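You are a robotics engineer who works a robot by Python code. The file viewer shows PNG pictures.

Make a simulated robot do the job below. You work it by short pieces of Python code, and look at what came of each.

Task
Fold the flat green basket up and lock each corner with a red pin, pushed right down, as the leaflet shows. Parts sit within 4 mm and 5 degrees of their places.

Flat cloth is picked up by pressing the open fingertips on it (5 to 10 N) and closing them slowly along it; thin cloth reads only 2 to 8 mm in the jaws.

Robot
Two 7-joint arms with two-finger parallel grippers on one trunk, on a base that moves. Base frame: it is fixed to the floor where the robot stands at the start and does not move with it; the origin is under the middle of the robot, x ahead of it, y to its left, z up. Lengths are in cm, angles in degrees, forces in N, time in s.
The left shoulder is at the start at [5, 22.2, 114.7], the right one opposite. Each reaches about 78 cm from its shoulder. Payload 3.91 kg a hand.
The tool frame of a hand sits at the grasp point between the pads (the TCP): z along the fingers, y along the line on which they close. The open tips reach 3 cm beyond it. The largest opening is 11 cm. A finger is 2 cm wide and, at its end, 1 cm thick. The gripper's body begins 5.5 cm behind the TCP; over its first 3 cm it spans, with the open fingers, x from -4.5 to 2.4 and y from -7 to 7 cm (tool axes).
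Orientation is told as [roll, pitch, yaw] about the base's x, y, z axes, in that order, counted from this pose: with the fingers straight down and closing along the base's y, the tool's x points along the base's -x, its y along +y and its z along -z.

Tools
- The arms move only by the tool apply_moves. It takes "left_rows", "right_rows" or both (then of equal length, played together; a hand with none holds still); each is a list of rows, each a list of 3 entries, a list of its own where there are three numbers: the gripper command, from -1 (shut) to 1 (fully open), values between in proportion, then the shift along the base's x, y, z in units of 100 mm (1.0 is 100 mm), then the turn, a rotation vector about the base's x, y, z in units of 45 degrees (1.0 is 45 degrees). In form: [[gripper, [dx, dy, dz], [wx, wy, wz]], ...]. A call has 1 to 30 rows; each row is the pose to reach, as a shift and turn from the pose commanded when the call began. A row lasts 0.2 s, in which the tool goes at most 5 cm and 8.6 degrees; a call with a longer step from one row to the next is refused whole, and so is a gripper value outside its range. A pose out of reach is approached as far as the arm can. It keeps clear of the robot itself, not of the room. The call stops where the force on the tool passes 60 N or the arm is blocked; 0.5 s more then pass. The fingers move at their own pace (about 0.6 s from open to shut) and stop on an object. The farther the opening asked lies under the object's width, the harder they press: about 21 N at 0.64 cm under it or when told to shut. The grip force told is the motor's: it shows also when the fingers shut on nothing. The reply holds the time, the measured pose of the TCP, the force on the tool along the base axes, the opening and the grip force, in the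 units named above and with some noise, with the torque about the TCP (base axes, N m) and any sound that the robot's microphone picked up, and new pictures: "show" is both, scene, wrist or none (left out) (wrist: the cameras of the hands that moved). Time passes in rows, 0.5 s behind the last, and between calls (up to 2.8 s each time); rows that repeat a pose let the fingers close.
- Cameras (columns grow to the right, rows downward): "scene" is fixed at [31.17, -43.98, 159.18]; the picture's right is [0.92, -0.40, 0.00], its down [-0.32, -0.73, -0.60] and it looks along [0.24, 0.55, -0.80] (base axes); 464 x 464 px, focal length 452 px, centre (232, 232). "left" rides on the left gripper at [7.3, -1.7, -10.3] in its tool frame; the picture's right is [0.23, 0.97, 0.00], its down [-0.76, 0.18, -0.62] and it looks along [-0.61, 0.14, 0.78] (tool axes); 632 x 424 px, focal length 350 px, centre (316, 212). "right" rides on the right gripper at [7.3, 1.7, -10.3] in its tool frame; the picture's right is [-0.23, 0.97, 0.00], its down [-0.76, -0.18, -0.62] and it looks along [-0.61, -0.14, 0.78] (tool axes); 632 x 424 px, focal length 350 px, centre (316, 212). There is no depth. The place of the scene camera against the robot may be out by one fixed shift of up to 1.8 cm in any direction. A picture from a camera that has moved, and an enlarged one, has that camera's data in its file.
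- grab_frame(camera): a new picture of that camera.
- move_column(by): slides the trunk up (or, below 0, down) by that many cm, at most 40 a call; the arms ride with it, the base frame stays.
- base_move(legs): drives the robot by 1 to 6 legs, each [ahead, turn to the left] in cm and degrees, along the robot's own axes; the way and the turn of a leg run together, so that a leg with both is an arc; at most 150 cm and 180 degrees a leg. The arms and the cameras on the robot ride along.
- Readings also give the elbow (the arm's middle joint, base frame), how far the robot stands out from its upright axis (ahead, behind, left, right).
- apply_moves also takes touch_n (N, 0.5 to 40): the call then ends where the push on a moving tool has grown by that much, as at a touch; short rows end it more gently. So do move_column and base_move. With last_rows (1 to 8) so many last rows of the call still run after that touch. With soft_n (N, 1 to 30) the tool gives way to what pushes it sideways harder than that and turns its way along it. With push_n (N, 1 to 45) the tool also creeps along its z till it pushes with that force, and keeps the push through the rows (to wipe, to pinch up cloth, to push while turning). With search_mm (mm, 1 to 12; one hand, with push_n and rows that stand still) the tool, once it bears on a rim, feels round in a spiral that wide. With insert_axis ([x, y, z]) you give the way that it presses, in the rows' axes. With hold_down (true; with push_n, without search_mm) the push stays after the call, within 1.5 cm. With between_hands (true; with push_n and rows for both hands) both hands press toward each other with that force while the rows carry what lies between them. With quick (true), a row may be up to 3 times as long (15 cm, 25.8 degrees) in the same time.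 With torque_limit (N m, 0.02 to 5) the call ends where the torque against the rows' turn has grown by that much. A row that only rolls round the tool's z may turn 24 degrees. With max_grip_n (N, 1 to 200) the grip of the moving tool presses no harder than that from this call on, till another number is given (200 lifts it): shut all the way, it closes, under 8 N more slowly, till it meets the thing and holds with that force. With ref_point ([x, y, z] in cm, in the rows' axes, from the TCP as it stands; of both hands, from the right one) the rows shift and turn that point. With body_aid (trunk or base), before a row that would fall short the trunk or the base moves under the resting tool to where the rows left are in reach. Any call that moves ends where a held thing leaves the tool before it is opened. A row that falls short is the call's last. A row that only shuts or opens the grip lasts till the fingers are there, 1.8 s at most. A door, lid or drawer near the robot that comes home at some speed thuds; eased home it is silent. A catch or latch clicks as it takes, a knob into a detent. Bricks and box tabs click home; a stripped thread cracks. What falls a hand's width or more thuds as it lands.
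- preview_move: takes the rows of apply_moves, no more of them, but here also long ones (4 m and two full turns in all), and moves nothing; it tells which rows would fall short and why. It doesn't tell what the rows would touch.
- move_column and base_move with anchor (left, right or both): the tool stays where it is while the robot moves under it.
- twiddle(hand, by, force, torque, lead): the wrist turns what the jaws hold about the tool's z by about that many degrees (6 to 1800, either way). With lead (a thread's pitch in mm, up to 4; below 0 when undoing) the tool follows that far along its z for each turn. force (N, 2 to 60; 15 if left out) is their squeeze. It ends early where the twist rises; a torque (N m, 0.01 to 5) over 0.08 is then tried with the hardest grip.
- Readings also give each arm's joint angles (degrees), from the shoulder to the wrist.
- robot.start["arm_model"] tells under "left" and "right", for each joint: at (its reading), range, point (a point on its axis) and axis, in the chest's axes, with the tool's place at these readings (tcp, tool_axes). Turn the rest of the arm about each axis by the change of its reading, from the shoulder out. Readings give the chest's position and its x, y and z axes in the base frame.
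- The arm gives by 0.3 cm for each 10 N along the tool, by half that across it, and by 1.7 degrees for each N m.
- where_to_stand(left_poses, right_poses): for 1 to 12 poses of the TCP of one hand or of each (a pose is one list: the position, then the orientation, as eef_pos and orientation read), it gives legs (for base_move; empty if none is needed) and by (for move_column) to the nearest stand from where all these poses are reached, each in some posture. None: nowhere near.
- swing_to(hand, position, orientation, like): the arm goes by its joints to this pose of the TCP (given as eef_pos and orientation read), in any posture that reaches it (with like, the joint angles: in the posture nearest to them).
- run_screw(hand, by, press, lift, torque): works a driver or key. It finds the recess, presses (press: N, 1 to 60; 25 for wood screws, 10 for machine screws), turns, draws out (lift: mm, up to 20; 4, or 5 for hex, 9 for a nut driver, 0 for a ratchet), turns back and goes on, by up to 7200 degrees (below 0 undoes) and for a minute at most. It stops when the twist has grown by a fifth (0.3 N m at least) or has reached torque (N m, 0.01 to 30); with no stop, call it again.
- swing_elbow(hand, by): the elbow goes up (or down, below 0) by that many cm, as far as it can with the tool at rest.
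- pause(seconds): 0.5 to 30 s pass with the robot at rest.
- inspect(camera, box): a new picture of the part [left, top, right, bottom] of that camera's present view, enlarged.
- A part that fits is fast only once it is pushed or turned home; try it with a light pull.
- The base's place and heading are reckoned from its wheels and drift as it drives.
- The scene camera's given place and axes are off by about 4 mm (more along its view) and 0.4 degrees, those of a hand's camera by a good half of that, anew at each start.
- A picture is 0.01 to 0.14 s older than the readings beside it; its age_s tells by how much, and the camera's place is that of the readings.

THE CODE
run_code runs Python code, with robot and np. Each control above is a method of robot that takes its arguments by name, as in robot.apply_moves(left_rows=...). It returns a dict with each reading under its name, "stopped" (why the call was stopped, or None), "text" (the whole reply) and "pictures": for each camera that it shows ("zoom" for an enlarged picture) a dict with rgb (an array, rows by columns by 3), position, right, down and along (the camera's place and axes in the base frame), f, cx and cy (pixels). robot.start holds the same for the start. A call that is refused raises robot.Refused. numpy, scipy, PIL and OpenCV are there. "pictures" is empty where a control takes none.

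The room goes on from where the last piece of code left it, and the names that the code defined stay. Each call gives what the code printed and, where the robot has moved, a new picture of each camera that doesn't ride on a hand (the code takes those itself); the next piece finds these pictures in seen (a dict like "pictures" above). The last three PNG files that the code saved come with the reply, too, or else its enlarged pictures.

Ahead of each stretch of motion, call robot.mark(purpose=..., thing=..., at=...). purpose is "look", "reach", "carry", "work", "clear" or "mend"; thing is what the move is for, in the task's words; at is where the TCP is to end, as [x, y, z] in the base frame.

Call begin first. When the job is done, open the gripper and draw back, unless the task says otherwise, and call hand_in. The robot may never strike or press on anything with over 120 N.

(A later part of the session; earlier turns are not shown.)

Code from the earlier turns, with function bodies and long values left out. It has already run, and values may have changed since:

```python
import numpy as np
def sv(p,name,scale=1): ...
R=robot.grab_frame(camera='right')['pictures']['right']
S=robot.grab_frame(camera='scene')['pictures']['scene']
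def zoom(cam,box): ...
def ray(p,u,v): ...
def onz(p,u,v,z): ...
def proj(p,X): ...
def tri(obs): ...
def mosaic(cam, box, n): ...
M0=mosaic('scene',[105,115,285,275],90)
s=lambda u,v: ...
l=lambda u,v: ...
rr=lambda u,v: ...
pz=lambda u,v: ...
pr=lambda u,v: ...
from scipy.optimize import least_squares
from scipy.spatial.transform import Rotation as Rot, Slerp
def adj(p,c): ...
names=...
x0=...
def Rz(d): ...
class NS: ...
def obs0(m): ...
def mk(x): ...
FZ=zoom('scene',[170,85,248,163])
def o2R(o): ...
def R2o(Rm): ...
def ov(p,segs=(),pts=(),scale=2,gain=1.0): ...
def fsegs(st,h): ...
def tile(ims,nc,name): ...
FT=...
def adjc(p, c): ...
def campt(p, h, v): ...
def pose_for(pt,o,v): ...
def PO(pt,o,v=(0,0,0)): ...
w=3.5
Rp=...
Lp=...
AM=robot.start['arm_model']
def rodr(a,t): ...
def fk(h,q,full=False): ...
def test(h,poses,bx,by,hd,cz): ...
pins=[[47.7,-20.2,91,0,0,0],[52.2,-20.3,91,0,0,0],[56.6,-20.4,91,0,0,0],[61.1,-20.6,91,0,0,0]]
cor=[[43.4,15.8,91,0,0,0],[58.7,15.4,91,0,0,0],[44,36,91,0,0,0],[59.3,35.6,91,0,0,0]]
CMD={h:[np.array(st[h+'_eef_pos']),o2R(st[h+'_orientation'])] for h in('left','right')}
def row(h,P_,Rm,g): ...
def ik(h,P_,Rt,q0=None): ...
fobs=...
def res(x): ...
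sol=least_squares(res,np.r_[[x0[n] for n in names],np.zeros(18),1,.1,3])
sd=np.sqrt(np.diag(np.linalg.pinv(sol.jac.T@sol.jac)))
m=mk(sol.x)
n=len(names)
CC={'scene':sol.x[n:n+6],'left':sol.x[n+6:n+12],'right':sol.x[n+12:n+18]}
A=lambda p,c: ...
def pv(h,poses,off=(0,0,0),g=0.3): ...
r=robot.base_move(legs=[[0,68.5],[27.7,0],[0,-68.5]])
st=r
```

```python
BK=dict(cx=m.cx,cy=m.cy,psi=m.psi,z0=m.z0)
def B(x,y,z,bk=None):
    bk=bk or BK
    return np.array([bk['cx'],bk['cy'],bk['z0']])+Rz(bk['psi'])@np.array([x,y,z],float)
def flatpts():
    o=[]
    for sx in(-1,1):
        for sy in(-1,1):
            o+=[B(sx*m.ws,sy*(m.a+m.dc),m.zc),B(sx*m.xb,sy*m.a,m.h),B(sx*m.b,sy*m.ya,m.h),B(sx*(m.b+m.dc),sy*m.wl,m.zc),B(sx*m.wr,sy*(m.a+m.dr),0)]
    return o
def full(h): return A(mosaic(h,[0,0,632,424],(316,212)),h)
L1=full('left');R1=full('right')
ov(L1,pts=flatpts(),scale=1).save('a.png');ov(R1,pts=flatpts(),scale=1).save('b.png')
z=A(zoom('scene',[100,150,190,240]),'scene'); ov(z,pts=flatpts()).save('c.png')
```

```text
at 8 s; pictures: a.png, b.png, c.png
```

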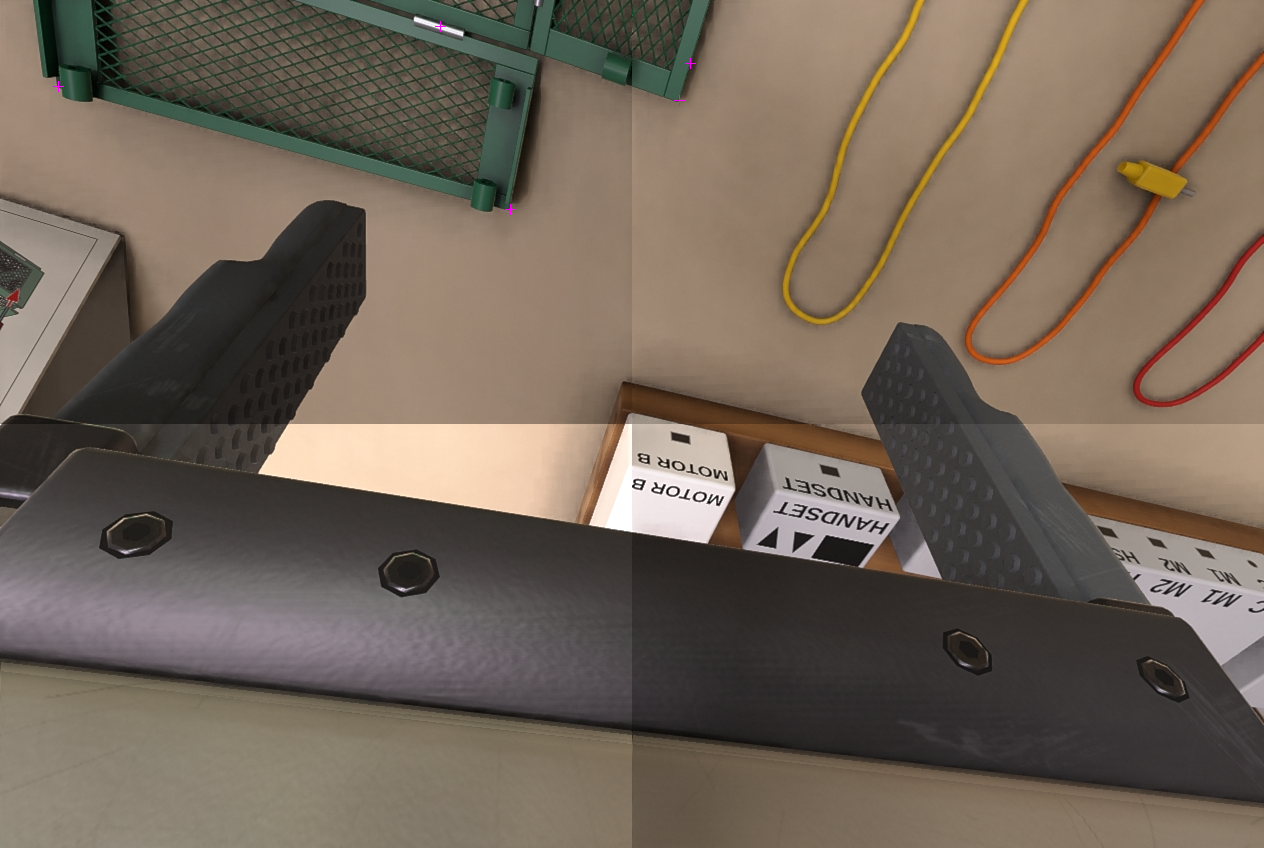

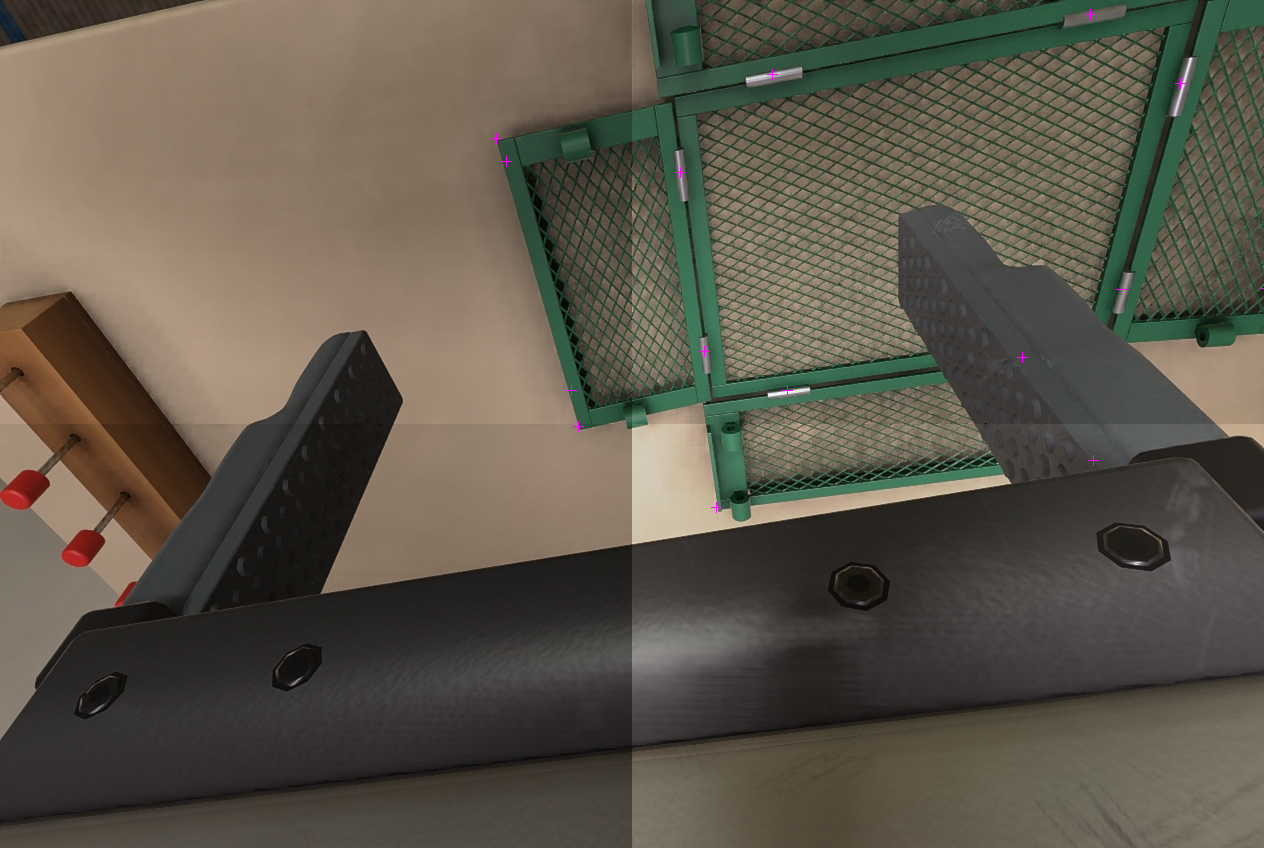

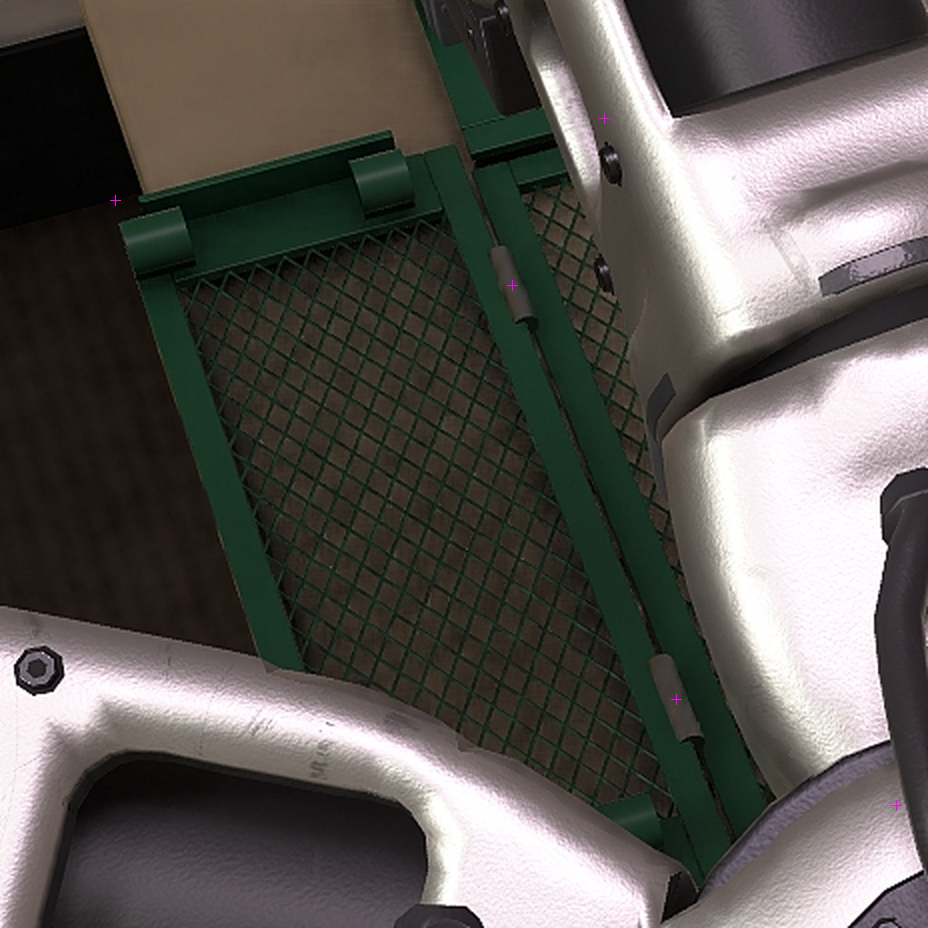

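```python
GR={'left':1.0,'right':1.0}
def sync(r,hs=('left','right')):
    for h in hs: CMD[h]=[np.array(r[h+'_eef_pos'],float),o2R(r[h+'_orientation'])]
sync(st)
def g_of(op): return op/5.5-1
def path(h,wps,n=None,v=3.5,wv=7.0,ease=True,smooth=0):
    # wps: list of (P,R,g); returns n samples along the polyline
    W=[(CMD[h][0],CMD[h][1],GR[h])]+[(np.array(p,float),Rm,g) for p,Rm,g in wps]
    c=[0]
    for a,b in zip(W,W[1:]):
        c.append(c[-1]+max(np.linalg.norm(b[0]-a[0])/v,np.degrees(Rot.from_matrix(b[1]@a[1].T).magnitude())/wv,1e-3))
    need=int(np.ceil(c[-1]*(1.25 if ease else 1)))
    if n=='?': return need
    n=n or need; u=np.arange(1,n+1)/n
    if ease: u=u-0.4*np.sin(2*np.pi*u)/(2*np.pi)
    t=np.clip(u*c[-1],0,c[-1]); sl=Slerp(c,Rot.from_matrix([x[1] for x in W])); Ps=np.array([x[0] for x in W])
    def at(tt): return np.array([np.interp(tt,c,Ps[:,k]) for k in range(3)])
    out=[]
    for tt in t:
        hw=min(smooth,tt,c[-1]-tt)
        out.append((np.mean([at(x) for x in np.linspace(tt-hw,tt+hw,9)],0),sl(tt).as_matrix(),float(np.interp(tt,c,[x[2] for x in W]))))
    return out
def brief(r,hs):
    print('t',r['time_s'],'stopped:',r['stopped'],[l for l in r['text'].split('\n') if not l.startswith(('left_','right_','time','trunk','robot x','stands','chest'))])
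    for h in hs: print(h,r[h+'_eef_pos'],r[h+'_orientation'],'err',np.array(r[h+'_eef_pos'])-CMD[h][0],'F',r[h+'_ft_force'],'M',r[h+'_moment'],'op',r[h+'_opening'],r[h+'_grasp_force'],'q',r[h+'_joint angles'])
def play(S_,prev=False,**kw):
    global st
    a={h+'_rows':[row(h,*x) for x in s_] for h,s_ in S_.items()}
    if prev: t=robot.preview_move(**a)['text']; print(t); return t.startswith('every')
    r=robot.apply_moves(**a,**kw); st=r
    for h,s_ in S_.items():
        GR[h]=s_[-1][2]
        if r['stopped'] or 'push_n' in kw or 'soft_n' in kw: sync(r,[h])
        else: CMD[h]=[np.array(s_[-1][0]),s_[-1][1]]
    brief(r,S_.keys()); return r
def plan(W,n=None,**k):
    n=n or max(path(h,w_,'?',**k) for h,w_ in W.items())
    return {h:path(h,w_,n,**k) for h,w_ in W.items()}
SG={'left':1,'right':-1}
def tip(h,X,Y,Z,al,op=7.0,yaw=0,back=0):
    # pose that puts the lower pad's tip (or a point 'back' cm behind it) at basket coords X,Y,Z
    Rm=o2R([-SG[h]*al,0,BK['psi']+yaw]); return (B(X,Y,Z)-Rm@np.array([0,SG[h]*(op/2+0.05),3-back]),Rm,g_of(op))
W={h:[tip(h,-8.2,SG[h]*(m.a+m.dc+1.3),2.6,50)] for h in SG}
S_=plan(W)
if play(S_,prev=True):
    robot.mark(purpose='reach',thing='short ends of the green basket',at=W['right'][-1][0].tolist())
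    play(S_)
    L2=full('left');R2=full('right')
    ov(L2,pts=flatpts(),scale=1).save('a.png');ov(R2,pts=flatpts(),scale=1).save('b.png')
```

```text
every row is in reach
t 10.6 stopped: None ["left joints allow a turn about the tool's z of: [0.0, -360.0]", "right joints allow a turn about the tool's z of: [340.0, -10.0]"]
left [43.96, 46.32, 87.55] [-49.9, -0.2, -1.6] err [ 0.01 -0.06  0.03] F [-0.3, 0.0, 0.0] M [0.02, 0.0, -0.01] op 7.01 0.1 q [56.9, 75.2, -82.0, 113.1, -55.0, 49.6, -170.6]
right [42.61, 5.87, 87.55] [50.2, 0.1, -1.8] err [-0.07  0.05  0.03] F [1.1, 0.5, 0.3] M [-0.01, 0.02, -0.04] op 6.94 0.0 q [31.5, 80.4, -58.4, 119.6, -59.5, 45.7, -165.7]
at 11 s; pictures: scene, a.png, b.png
```

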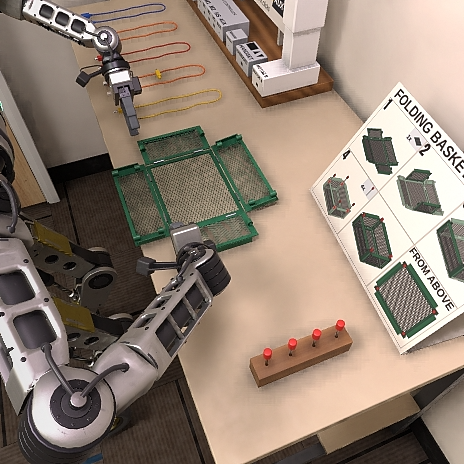

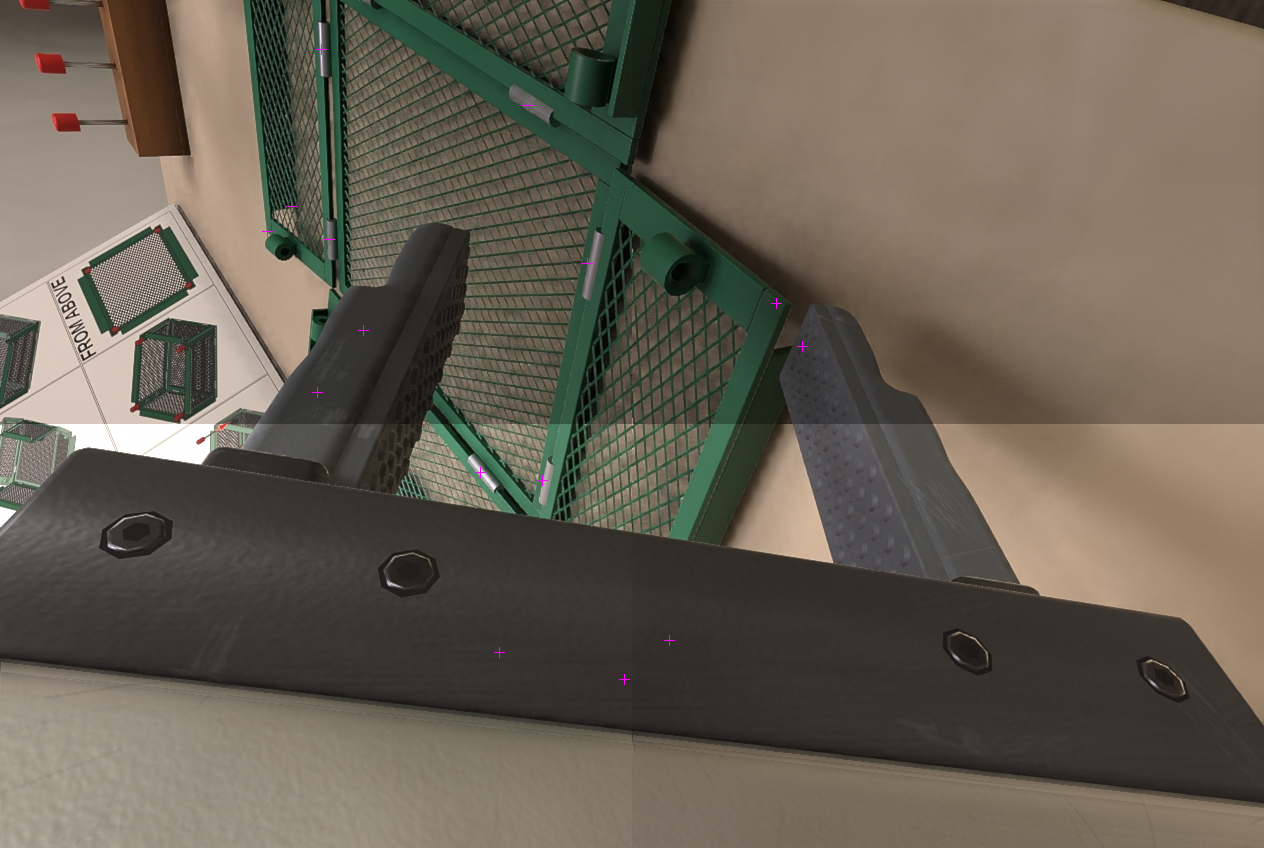

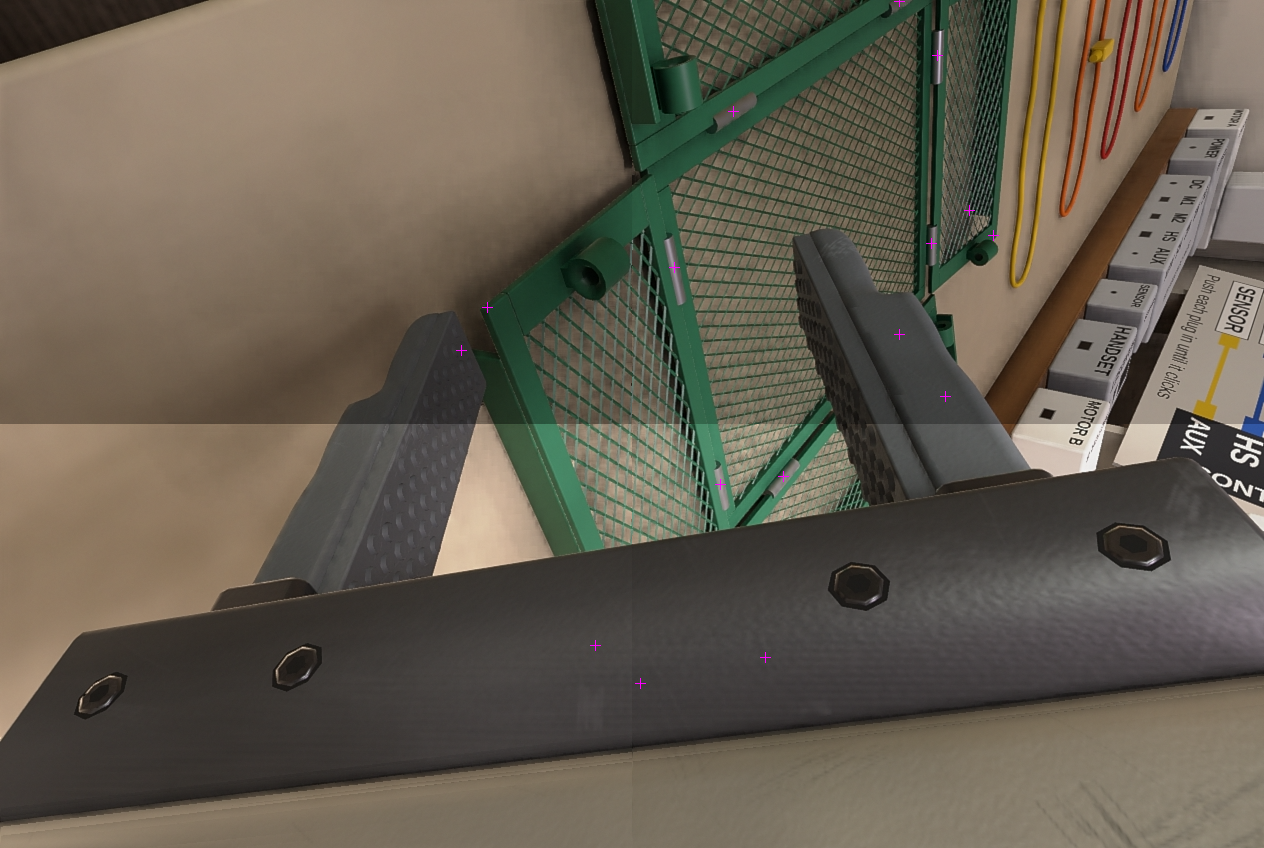

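```python
def unadj(p,c):
    q=dict(p); A2=np.array([p['right'],p['down'],p['along']]).T; A_=A2@Rot.from_rotvec(np.radians(c[3:6])).as_matrix().T
    q['right'],q['down'],q['along']=A_.T; q['position']=p['position']-A_@c[:3]; return q
raw={'L1':unadj(L1,CC['left']),'L2':unadj(L2,CC['left']),'R1':unadj(R1,CC['right']),'R2':unadj(R2,CC['right'])}
def feat(m,k,sx,sy):
    return {'c':(sx*m.ws,sy*(m.a+m.dc),m.zc),'hs':(sx*m.xb,sy*m.a,m.h),'hl':(sx*m.b,sy*m.ya,m.h),'cl':(sx*(m.b+m.dc),sy*m.wl,m.zc)}[k]
O2={'L2':[('c',-1,1,779,302),('hs',-1,1,593,263),('hs',1,1,546,482),('hl',-1,1,531,105),('hl',1,1,482,473),('hs',-1,-1,324,50),('hs',1,-1,331,240)],
'R2':[('c',-1,-1,493,308),('hs',-1,-1,675,271),('hs',1,-1,722,488),('hl',-1,-1,735,113),('hl',1,-1,783,480),('hs',-1,1,938,57),('hs',1,1,932,245)],
'R1':[('c',-1,-1,498,141),('c',1,-1,580,429),('hs',-1,-1,682,175),('hs',1,-1,706,355),('hl',-1,-1,774,77),('hl',-1,1,1094,17),('hs',-1,1,1183,87),('hs',1,1,1124,292),('hl',1,-1,789,392)],
'L1':[('hl',1,1,439,27),('c',1,1,681,101),('cl',1,1,511,209)]}
N1=len(sol.x)
def res2(x):
    out=list(res(x[:N1])); mm=mk(x); bk=dict(cx=x[N1],cy=x[N1+1],psi=x[N1+2],z0=mm.z0); C={'L':x[n+6:n+12],'R':x[n+12:n+18]}
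    for j,(k,ob) in enumerate(O2.items()):
        e=x[N1+3+6*j:N1+9+6*j]; out+=list(e[:3]/0.05)+list(e[3:]/0.1)
        q=adjc(raw[k],C[k[0]]+e)
        for f_,sx,sy,u,v in ob:
            X=B(*feat(mm,f_,sx,sy),bk=bk); out+=list((proj(q,X)-[u,v])/1.5)
    return np.array(out)
sol2=least_squares(res2,np.r_[sol.x,m.cx,m.cy,m.psi,np.zeros(24)])
sd=np.sqrt(np.diag(np.linalg.pinv(sol2.jac.T@sol2.jac)))
m=mk(sol2.x)
print({n_:(round(v,2),round(e,2)) for n_,v,e in zip(names,sol2.x.tolist(),sd.tolist())})
print(sol2.x[n:n+18].reshape(3,6),sol2.x[n+18:],np.sqrt(np.mean(sol2.fun**2)),np.abs(sol2.fun).max())
CC={'scene':sol2.x[n:n+6],'left':sol2.x[n+6:n+12],'right':sol2.x[n+12:n+18]}
BK=dict(cx=sol2.x[N1],cy=sol2.x[N1+1],psi=sol2.x[N1+2],z0=m.z0);BK0=dict(BK);print(BK)
def zat(cam,X,wd=158):
    p=A(robot.grab_frame(camera=cam)['pictures'][cam],cam);u,v=proj(p,X);H_,W_=p['rgb'].shape[:2];hh=int(round(wd*H_/W_))
    l_=int(np.clip(u-wd/2,0,W_-wd));t_=int(np.clip(v-hh/2,0,H_-hh));return A(zoom(cam,[l_,t_,l_+wd,t_+hh]),cam)
tile([ov(zat(h,B(-m.ws,SG[h]*(m.a+m.dc-1),1.5)),fsegs(st,h),flatpts(),scale=1.25) for h in SG],2,'a.png')
```

```text
{'cx': (48.9, 0.05), 'cy': (25.71, 0.05), 'psi': (1.72, 0.08), 'z0': (79.7, 0.09), 'a': (11.11, 0.02), 'b': (8.55, 0.02), 'h': (1.15, 0.07), 'ya': (6.56, 0.02), 'xb': (5.06, 0.02), 'ws': (8.27, 0.02), 'wl': (11.66, 0.04), 'dc': (7.74, 0.02), 'zc': (2.39, 0.07), 'wr': (6.73, 0.03), 'dr': (7.68, 0.05), 'de': (4.35, 0.02), 'ze': (2.71, 0.07), 'xe': (7.69, 0.02), 'dt': (7.18, 0.04), 'zt': (2.62, 0.08), 'ye': (10.1, 0.03), 'dl': (2.05, 0.03), 'zl': (2.0, 0.08), 'bx': (55.01, 0.08), 'by': (-20.07, 0.05), 'bpsi': (1.99, 0.14), 'bh': (3.88, 0.05), 'bw': (2.01, 0.02), 'bl': (9.12, 0.03), 'pitch': (4.58, 0.02), 'ph': (9.0, 1.0)}
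[[ 2.07 -0.75 -0.14 -0.66 -2.14 -2.8 ]
 [-0.75  0.74 -0.12  3.1   2.72 -2.54]
 [ 0.14  0.16 -0.04  1.03  0.14 -2.07]] [ 0.9   0.25  3.04 51.02 25.87 -0.54 -0.09 -0.17 -0.12 -0.51 -0.41 -0.04
 -0.07 -0.03 -0.01 -0.    0.    0.36  0.05  0.05  0.02 -0.13  0.07  0.35
  0.03  0.15  0.1  -0.52  0.03  0.12] 6.75132640904155 70.64672106173414
{'cx': np.float64(51.017631857846396), 'cy': np.float64(25.874010178278045), 'psi': np.float64(-0.5437480043770809), 'z0': np.float64(79.70203807531671)}
at 11 s; pictures: a.png
```

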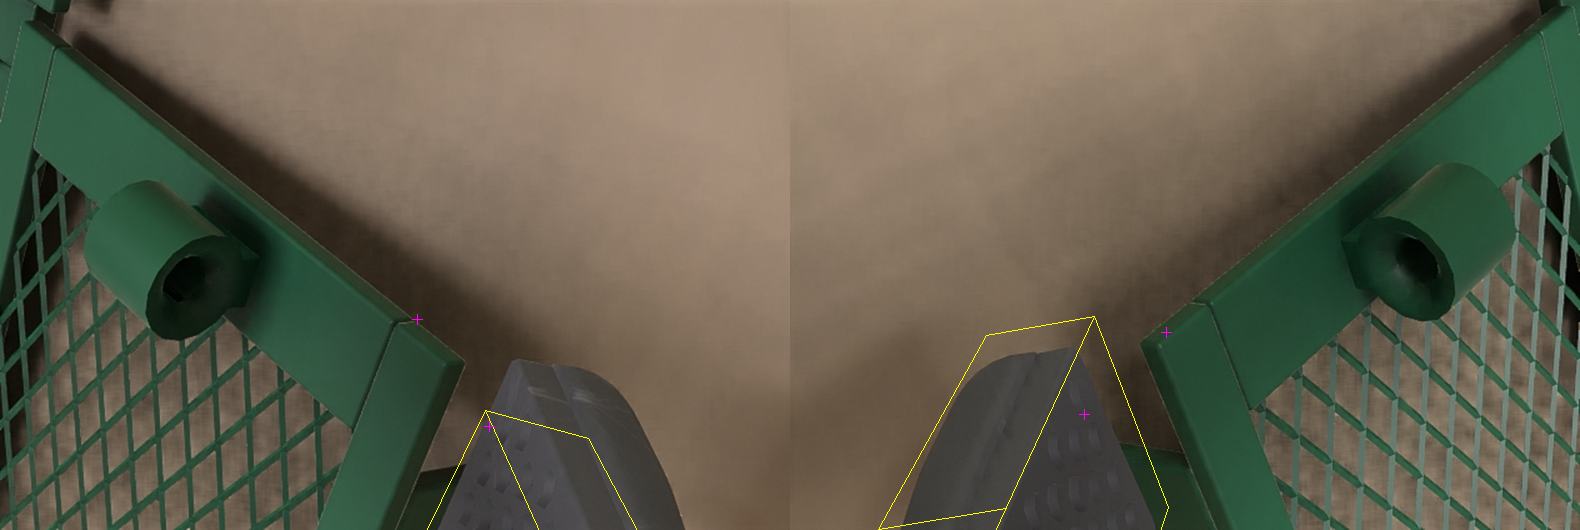

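```python
st_now=st; st=robot.start
sol2=least_squares(res2,np.r_[sol.x,sol.x[:3],np.zeros(24)]); st=st_now
sd=np.sqrt(np.diag(np.linalg.pinv(sol2.jac.T@sol2.jac)))
m=mk(sol2.x)
print({n_:(round(v,2),round(e,2)) for n_,v,e in zip(names,sol2.x.tolist(),sd.tolist())})
print(sol2.x[n:n+18].reshape(3,6),sol2.x[n+18:],np.sqrt(np.mean(sol2.fun**2)),np.abs(sol2.fun).max())
CC={'scene':sol2.x[n:n+6],'left':sol2.x[n+6:n+12],'right':sol2.x[n+12:n+18]}
BK=dict(cx=sol2.x[N1],cy=sol2.x[N1+1],psi=sol2.x[N1+2],z0=m.z0);BK0=dict(BK);print(BK)
tile([ov(zat(h,B(-m.ws,SG[h]*(m.a+m.dc-1),1.5)),fsegs(st,h),flatpts(),scale=1.25) for h in SG],2,'a.png')
```

```text
{'cx': (51.49, 0.06), 'cy': (25.86, 0.05), 'psi': (-1.8, 0.08), 'z0': (80.24, 0.09), 'a': (11.09, 0.02), 'b': (8.58, 0.02), 'h': (0.71, 0.07), 'ya': (6.59, 0.02), 'xb': (5.09, 0.02), 'ws': (8.33, 0.02), 'wl': (11.61, 0.04), 'dc': (7.88, 0.02), 'zc': (1.74, 0.07), 'wr': (6.83, 0.03), 'dr': (8.08, 0.05), 'de': (4.44, 0.02), 'ze': (2.11, 0.07), 'xe': (7.7, 0.02), 'dt': (7.24, 0.04), 'zt': (2.33, 0.08), 'ye': (10.19, 0.03), 'dl': (1.98, 0.03), 'zl': (1.62, 0.08), 'bx': (54.56, 0.08), 'by': (-20.49, 0.05), 'bpsi': (-1.56, 0.14), 'bh': (3.93, 0.05), 'bw': (1.97, 0.02), 'bl': (8.94, 0.03), 'pitch': (4.49, 0.02), 'ph': (9.0, 1.0)}
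[[ 0.14  0.19  0.36  0.11 -0.05  0.14]
 [-0.11  0.07 -0.    0.02 -0.03  0.12]
 [ 0.05 -0.03  0.04  0.29  0.14  0.08]] [ 0.99  0.16  2.99 51.54 25.91 -1.73 -0.03  0.03 -0.   -0.02 -0.07 -0.02
 -0.03 -0.02 -0.    0.07  0.01 -0.02 -0.01 -0.03  0.01  0.05 -0.03 -0.06
  0.01  0.01  0.01 -0.04  0.03  0.02] 0.5665745173024381 1.9795564080365526
{'cx': np.float64(51.54030828145206), 'cy': np.float64(25.90694087807639), 'psi': np.float64(-1.7284766556502886), 'z0': np.float64(80.24048197658048)}
at 11 s; pictures: a.png
```

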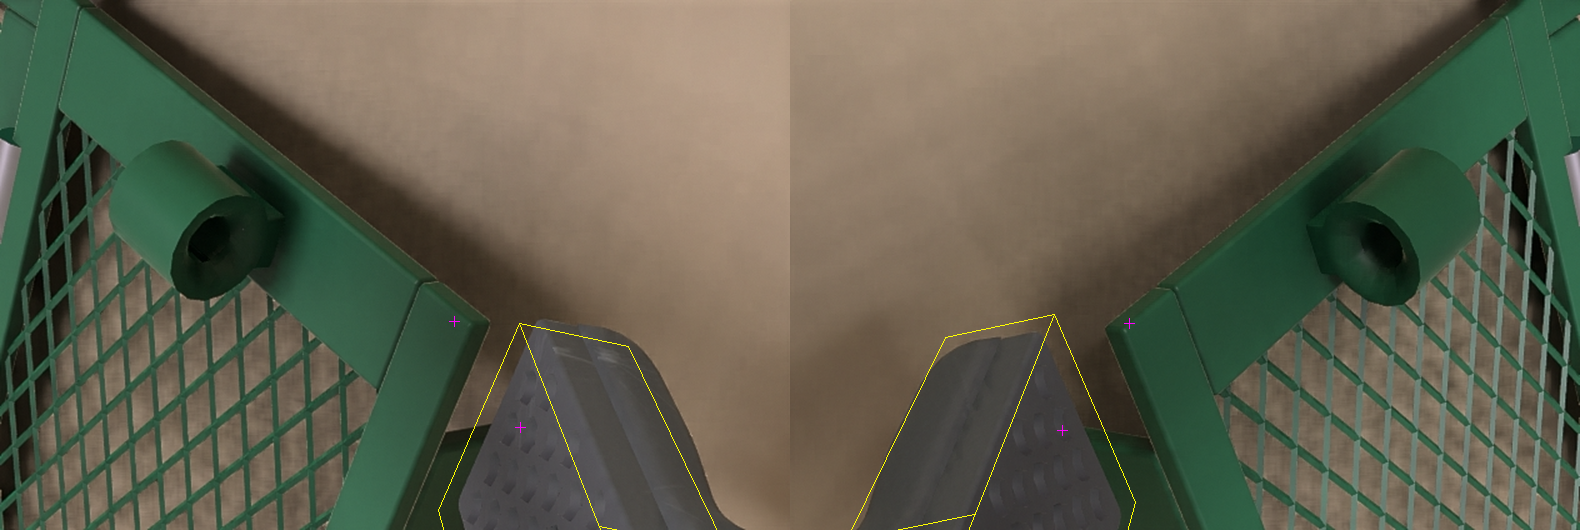

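```python
def arc_s(h,ph,rad=7.2,al=50): return tip(h,-8.2,SG[h]*(m.a+rad*np.cos(np.radians(ph))),m.h+rad*np.sin(np.radians(ph)),al)
W={h:[tip(h,-8.2,SG[h]*(m.a+m.dc+0.55),1.0,50),tip(h,-8.2,SG[h]*(m.a+m.dc-0.45),0.95,50)] for h in SG}
ok=play({h:W[h]+[arc_s(h,p) for p in range(10,91,10)] for h in SG},prev=True)
if ok:
    robot.mark(purpose='reach',thing='short ends of the green basket',at=W['right'][-1][0].tolist())
    play(plan(W,v=0.5),touch_n=4)
    tile([ov(zat(h,B(-m.ws,SG[h]*(m.a+m.dc-1),1.5)),fsegs(st,h),flatpts(),scale=1.25) for h in SG],2,'a.png')
```

```text
every row is in reach
t 12.6 stopped: None ["left joints allow a turn about the tool's z of: [0.0, -360.0]", "right joints allow a turn about the tool's z of: [340.0, -10.0]"]
left [43.97, 44.67, 85.71] [-49.8, -0.2, -1.6] err [ 0.07 -0.01 -0.13] F [-0.3, 0.3, 0.0] M [-0.01, 0.01, 0.03] op 7.02 0.2 q [57.2, 72.0, -85.8, 112.6, -57.1, 45.7, -169.9]
right [42.69, 7.4, 85.85] [50.0, 0.2, -1.9] err [-0.09 -0.23  0.01] F [-0.5, 0.3, -0.9] M [-0.05, -0.01, 0.04] op 6.94 0.3 q [31.2, 76.1, -60.1, 118.8, -64.7, 43.9, -162.5]
at 13 s; pictures: scene, a.png
```

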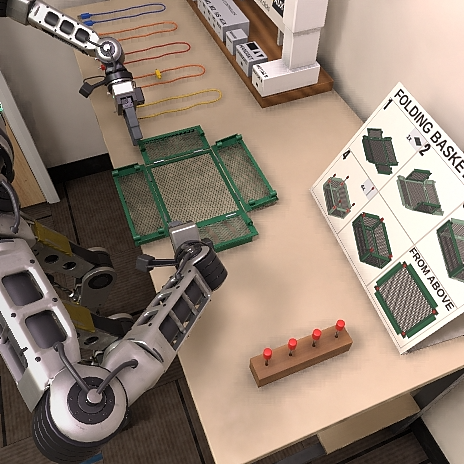

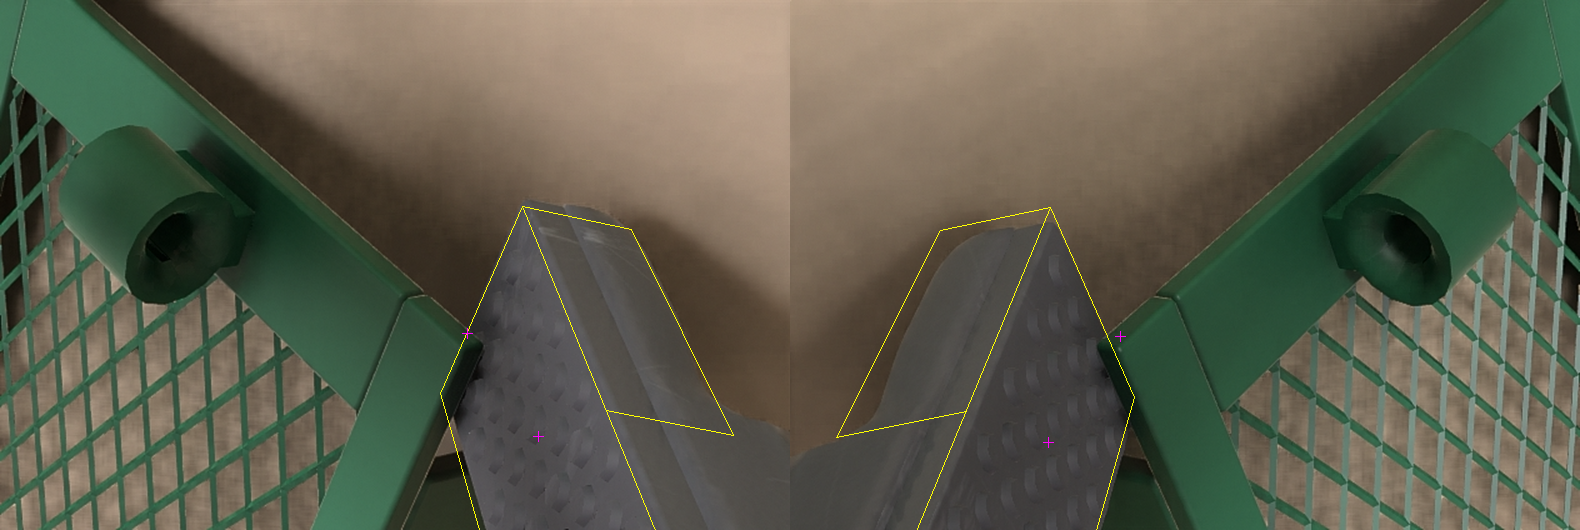

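```python
sync(st)
W={h:[arc_s(h,7,7.3)]+[arc_s(h,p,7.15) for p in range(14,43,4)] for h in SG}
robot.mark(purpose='work',thing='short ends of the green basket',at=W['right'][-1][0].tolist())
play(plan(W,v=0.6))
def wallpt(wn,th,u,r_,t=0):
    # wn: 'L','R' short; 'N','F' long. u along the hinge, r_ up the wall, t toward the inside
    c,s_=np.cos(np.radians(th)),np.sin(np.radians(th)); d=r_*c-t*s_; z=m.h+r_*s_+t*c
    return {'L':(u,m.a+d,z),'R':(u,-m.a-d,z),'F':(m.b+d,u,z),'N':(-m.b-d,u,z)}[wn]
HH=7.95
def wire(TH,bk=None):
    sg=[]
    for wn,th in TH.items():
        w_=m.ws if wn in'LR' else m.wl
        sg.append([B(*wallpt(wn,th,u,r_,0.13),bk=bk) for u,r_ in[(-w_,.2),(-w_,HH),(w_,HH),(w_,.2)]])
    return sg
def hinges(bk=None): return [B(*feat(m,k,sx,sy),bk=bk) for k in('hs','hl') for sx in(-1,1) for sy in(-1,1)]
TH=dict(L=43,R=43,F=6.5,N=3)
L3=full('left');R3=full('right')
ov(L3,wire(TH),hinges(),scale=1).save('a.png');ov(R3,wire(TH),hinges(),scale=1).save('b.png')
def sc(): return A(mosaic('scene',[105,95,285,275],90),'scene')
ov(sc(),wire(TH),hinges(),scale=1).save('c.png')
```

```text
t 15.2 stopped: None ["left joints allow a turn about the tool's z of: [10.0, -350.0]", "right joints allow a turn about the tool's z of: [320.0, -20.0]"]
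left [43.69, 42.57, 90.46] [-50.3, -0.1, -1.7] err [-0.15  0.    0.08] F [0.4, 0.4, -0.7] M [0.03, -0.02, 0.0] op 7.02 0.4 q [61.9, 72.5, -83.1, 118.8, -59.6, 47.6, -159.2]
right [42.83, 10.02, 90.47] [49.9, -0.3, -1.8] err [-0.02  0.28  0.09] F [-0.3, -0.1, -0.4] M [0.0, 0.04, -0.05] op 6.92 0.1 q [36.6, 75.9, -57.8, 125.3, -69.3, 46.2, -149.8]
at 15 s; pictures: scene, a.png, b.png, c.png
```

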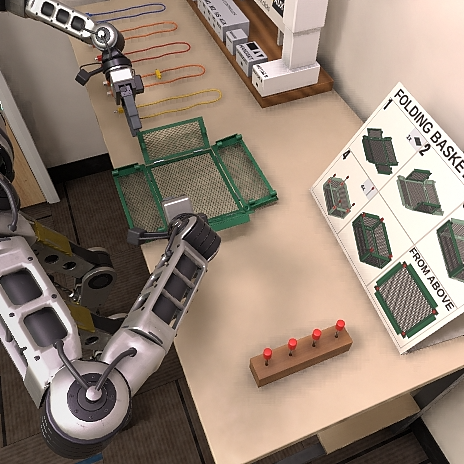

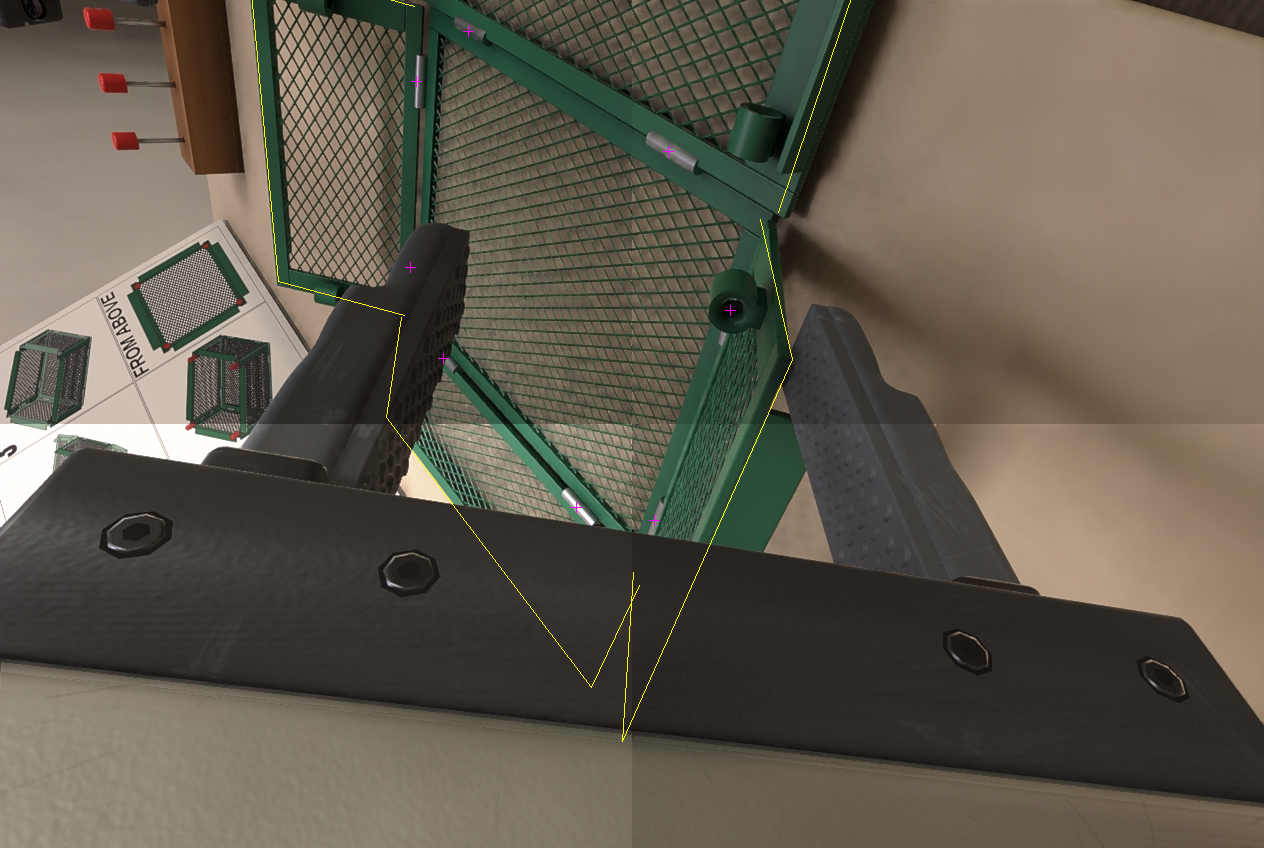

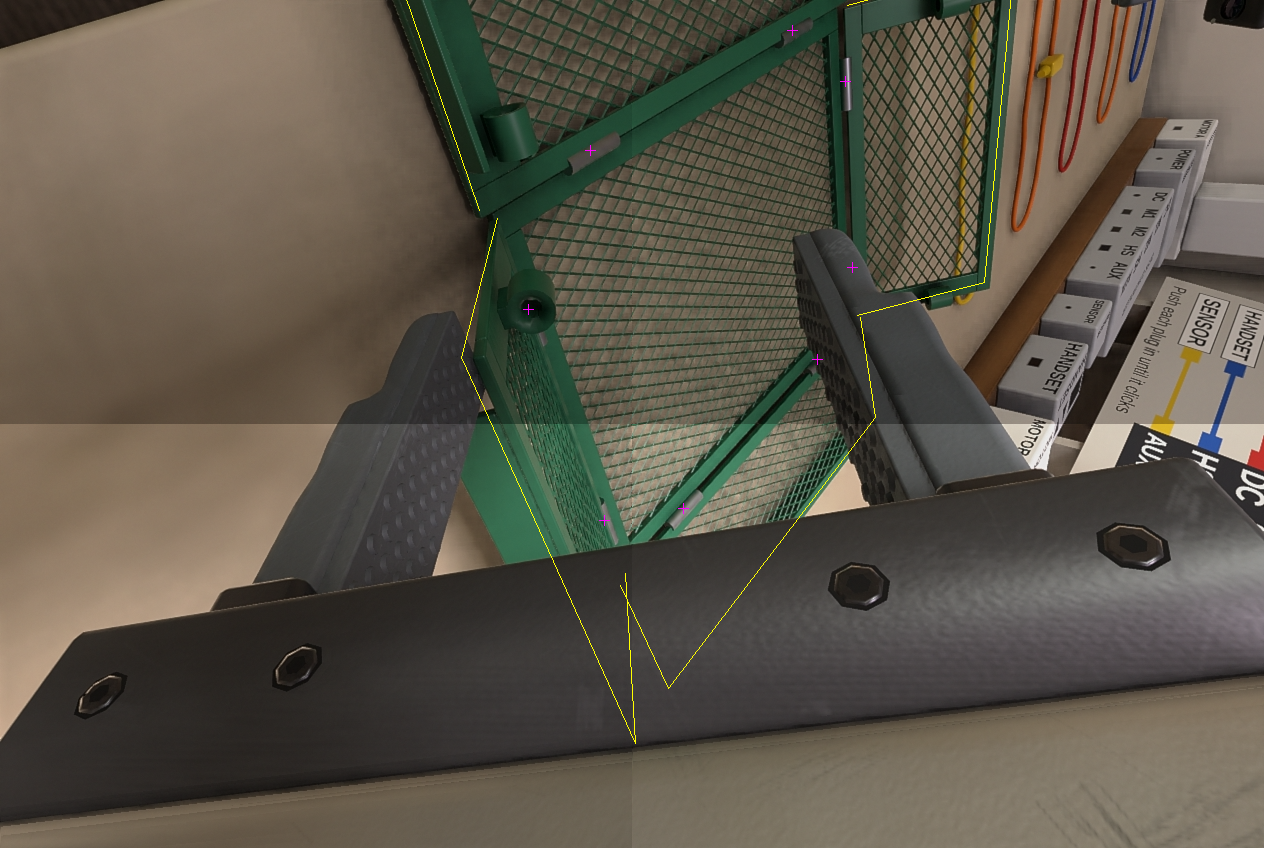

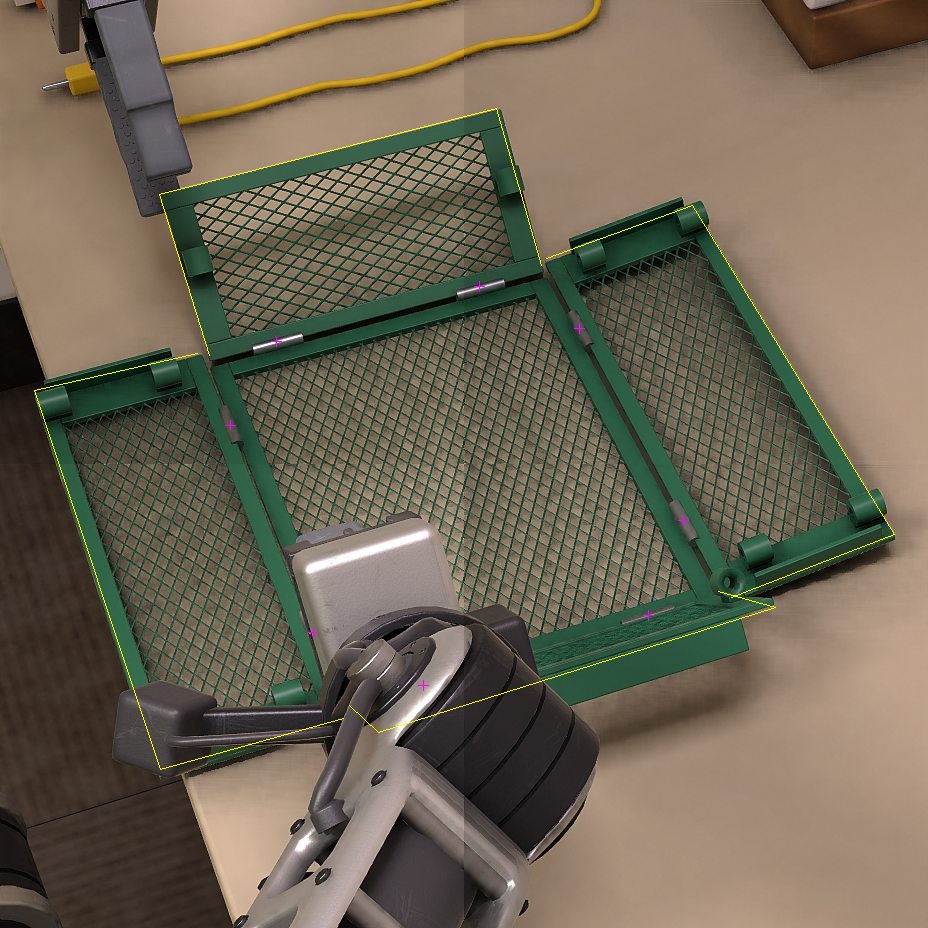

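```python
CMD['left'][0]+=np.array([-0.09,0.01,0.1]);CMD['right'][0]+=np.array([0.03,0.25,0.03])
W={h:[arc_s(h,p,7.15) for p in np.linspace(46,88,12)] for h in SG}
robot.mark(purpose='work',thing='short ends of the green basket',at=W['right'][-1][0].tolist())
play(plan(W,v=0.55))
TH.update(L=90,R=90)
def views():
    global VL,VR,VS
    VL=full('left');VR=full('right');VS=sc()
    for p,nm in((VL,'a'),(VR,'b'),(VS,'c')): ov(p,wire(TH),hinges(),scale=1).save(nm+'.png')
views()
```

```text
t 18.2 stopped: None ["left joints allow a turn about the tool's z of: [30.0, -350.0]", "right joints allow a turn about the tool's z of: [310.0, -40.0]"]
left [43.76, 37.48, 92.75] [-50.2, -0.1, -1.7] err [ 0.07 -0.03  0.01] F [0.1, 0.5, -0.8] M [0.02, 0.03, 0.0] op 7.03 0.7 q [67.8, 66.2, -85.5, 123.1, -67.0, 44.4, -144.5]
right [43.05, 14.9, 92.82] [49.9, -0.2, -1.8] err [0.05 0.1  0.08] F [0.2, 1.1, -0.6] M [-0.02, 0.03, 0.05] op 6.92 0.2 q [42.1, 67.8, -58.5, 129.0, -80.3, 48.4, -132.8]
at 18 s; pictures: scene, a.png, b.png, c.png
```

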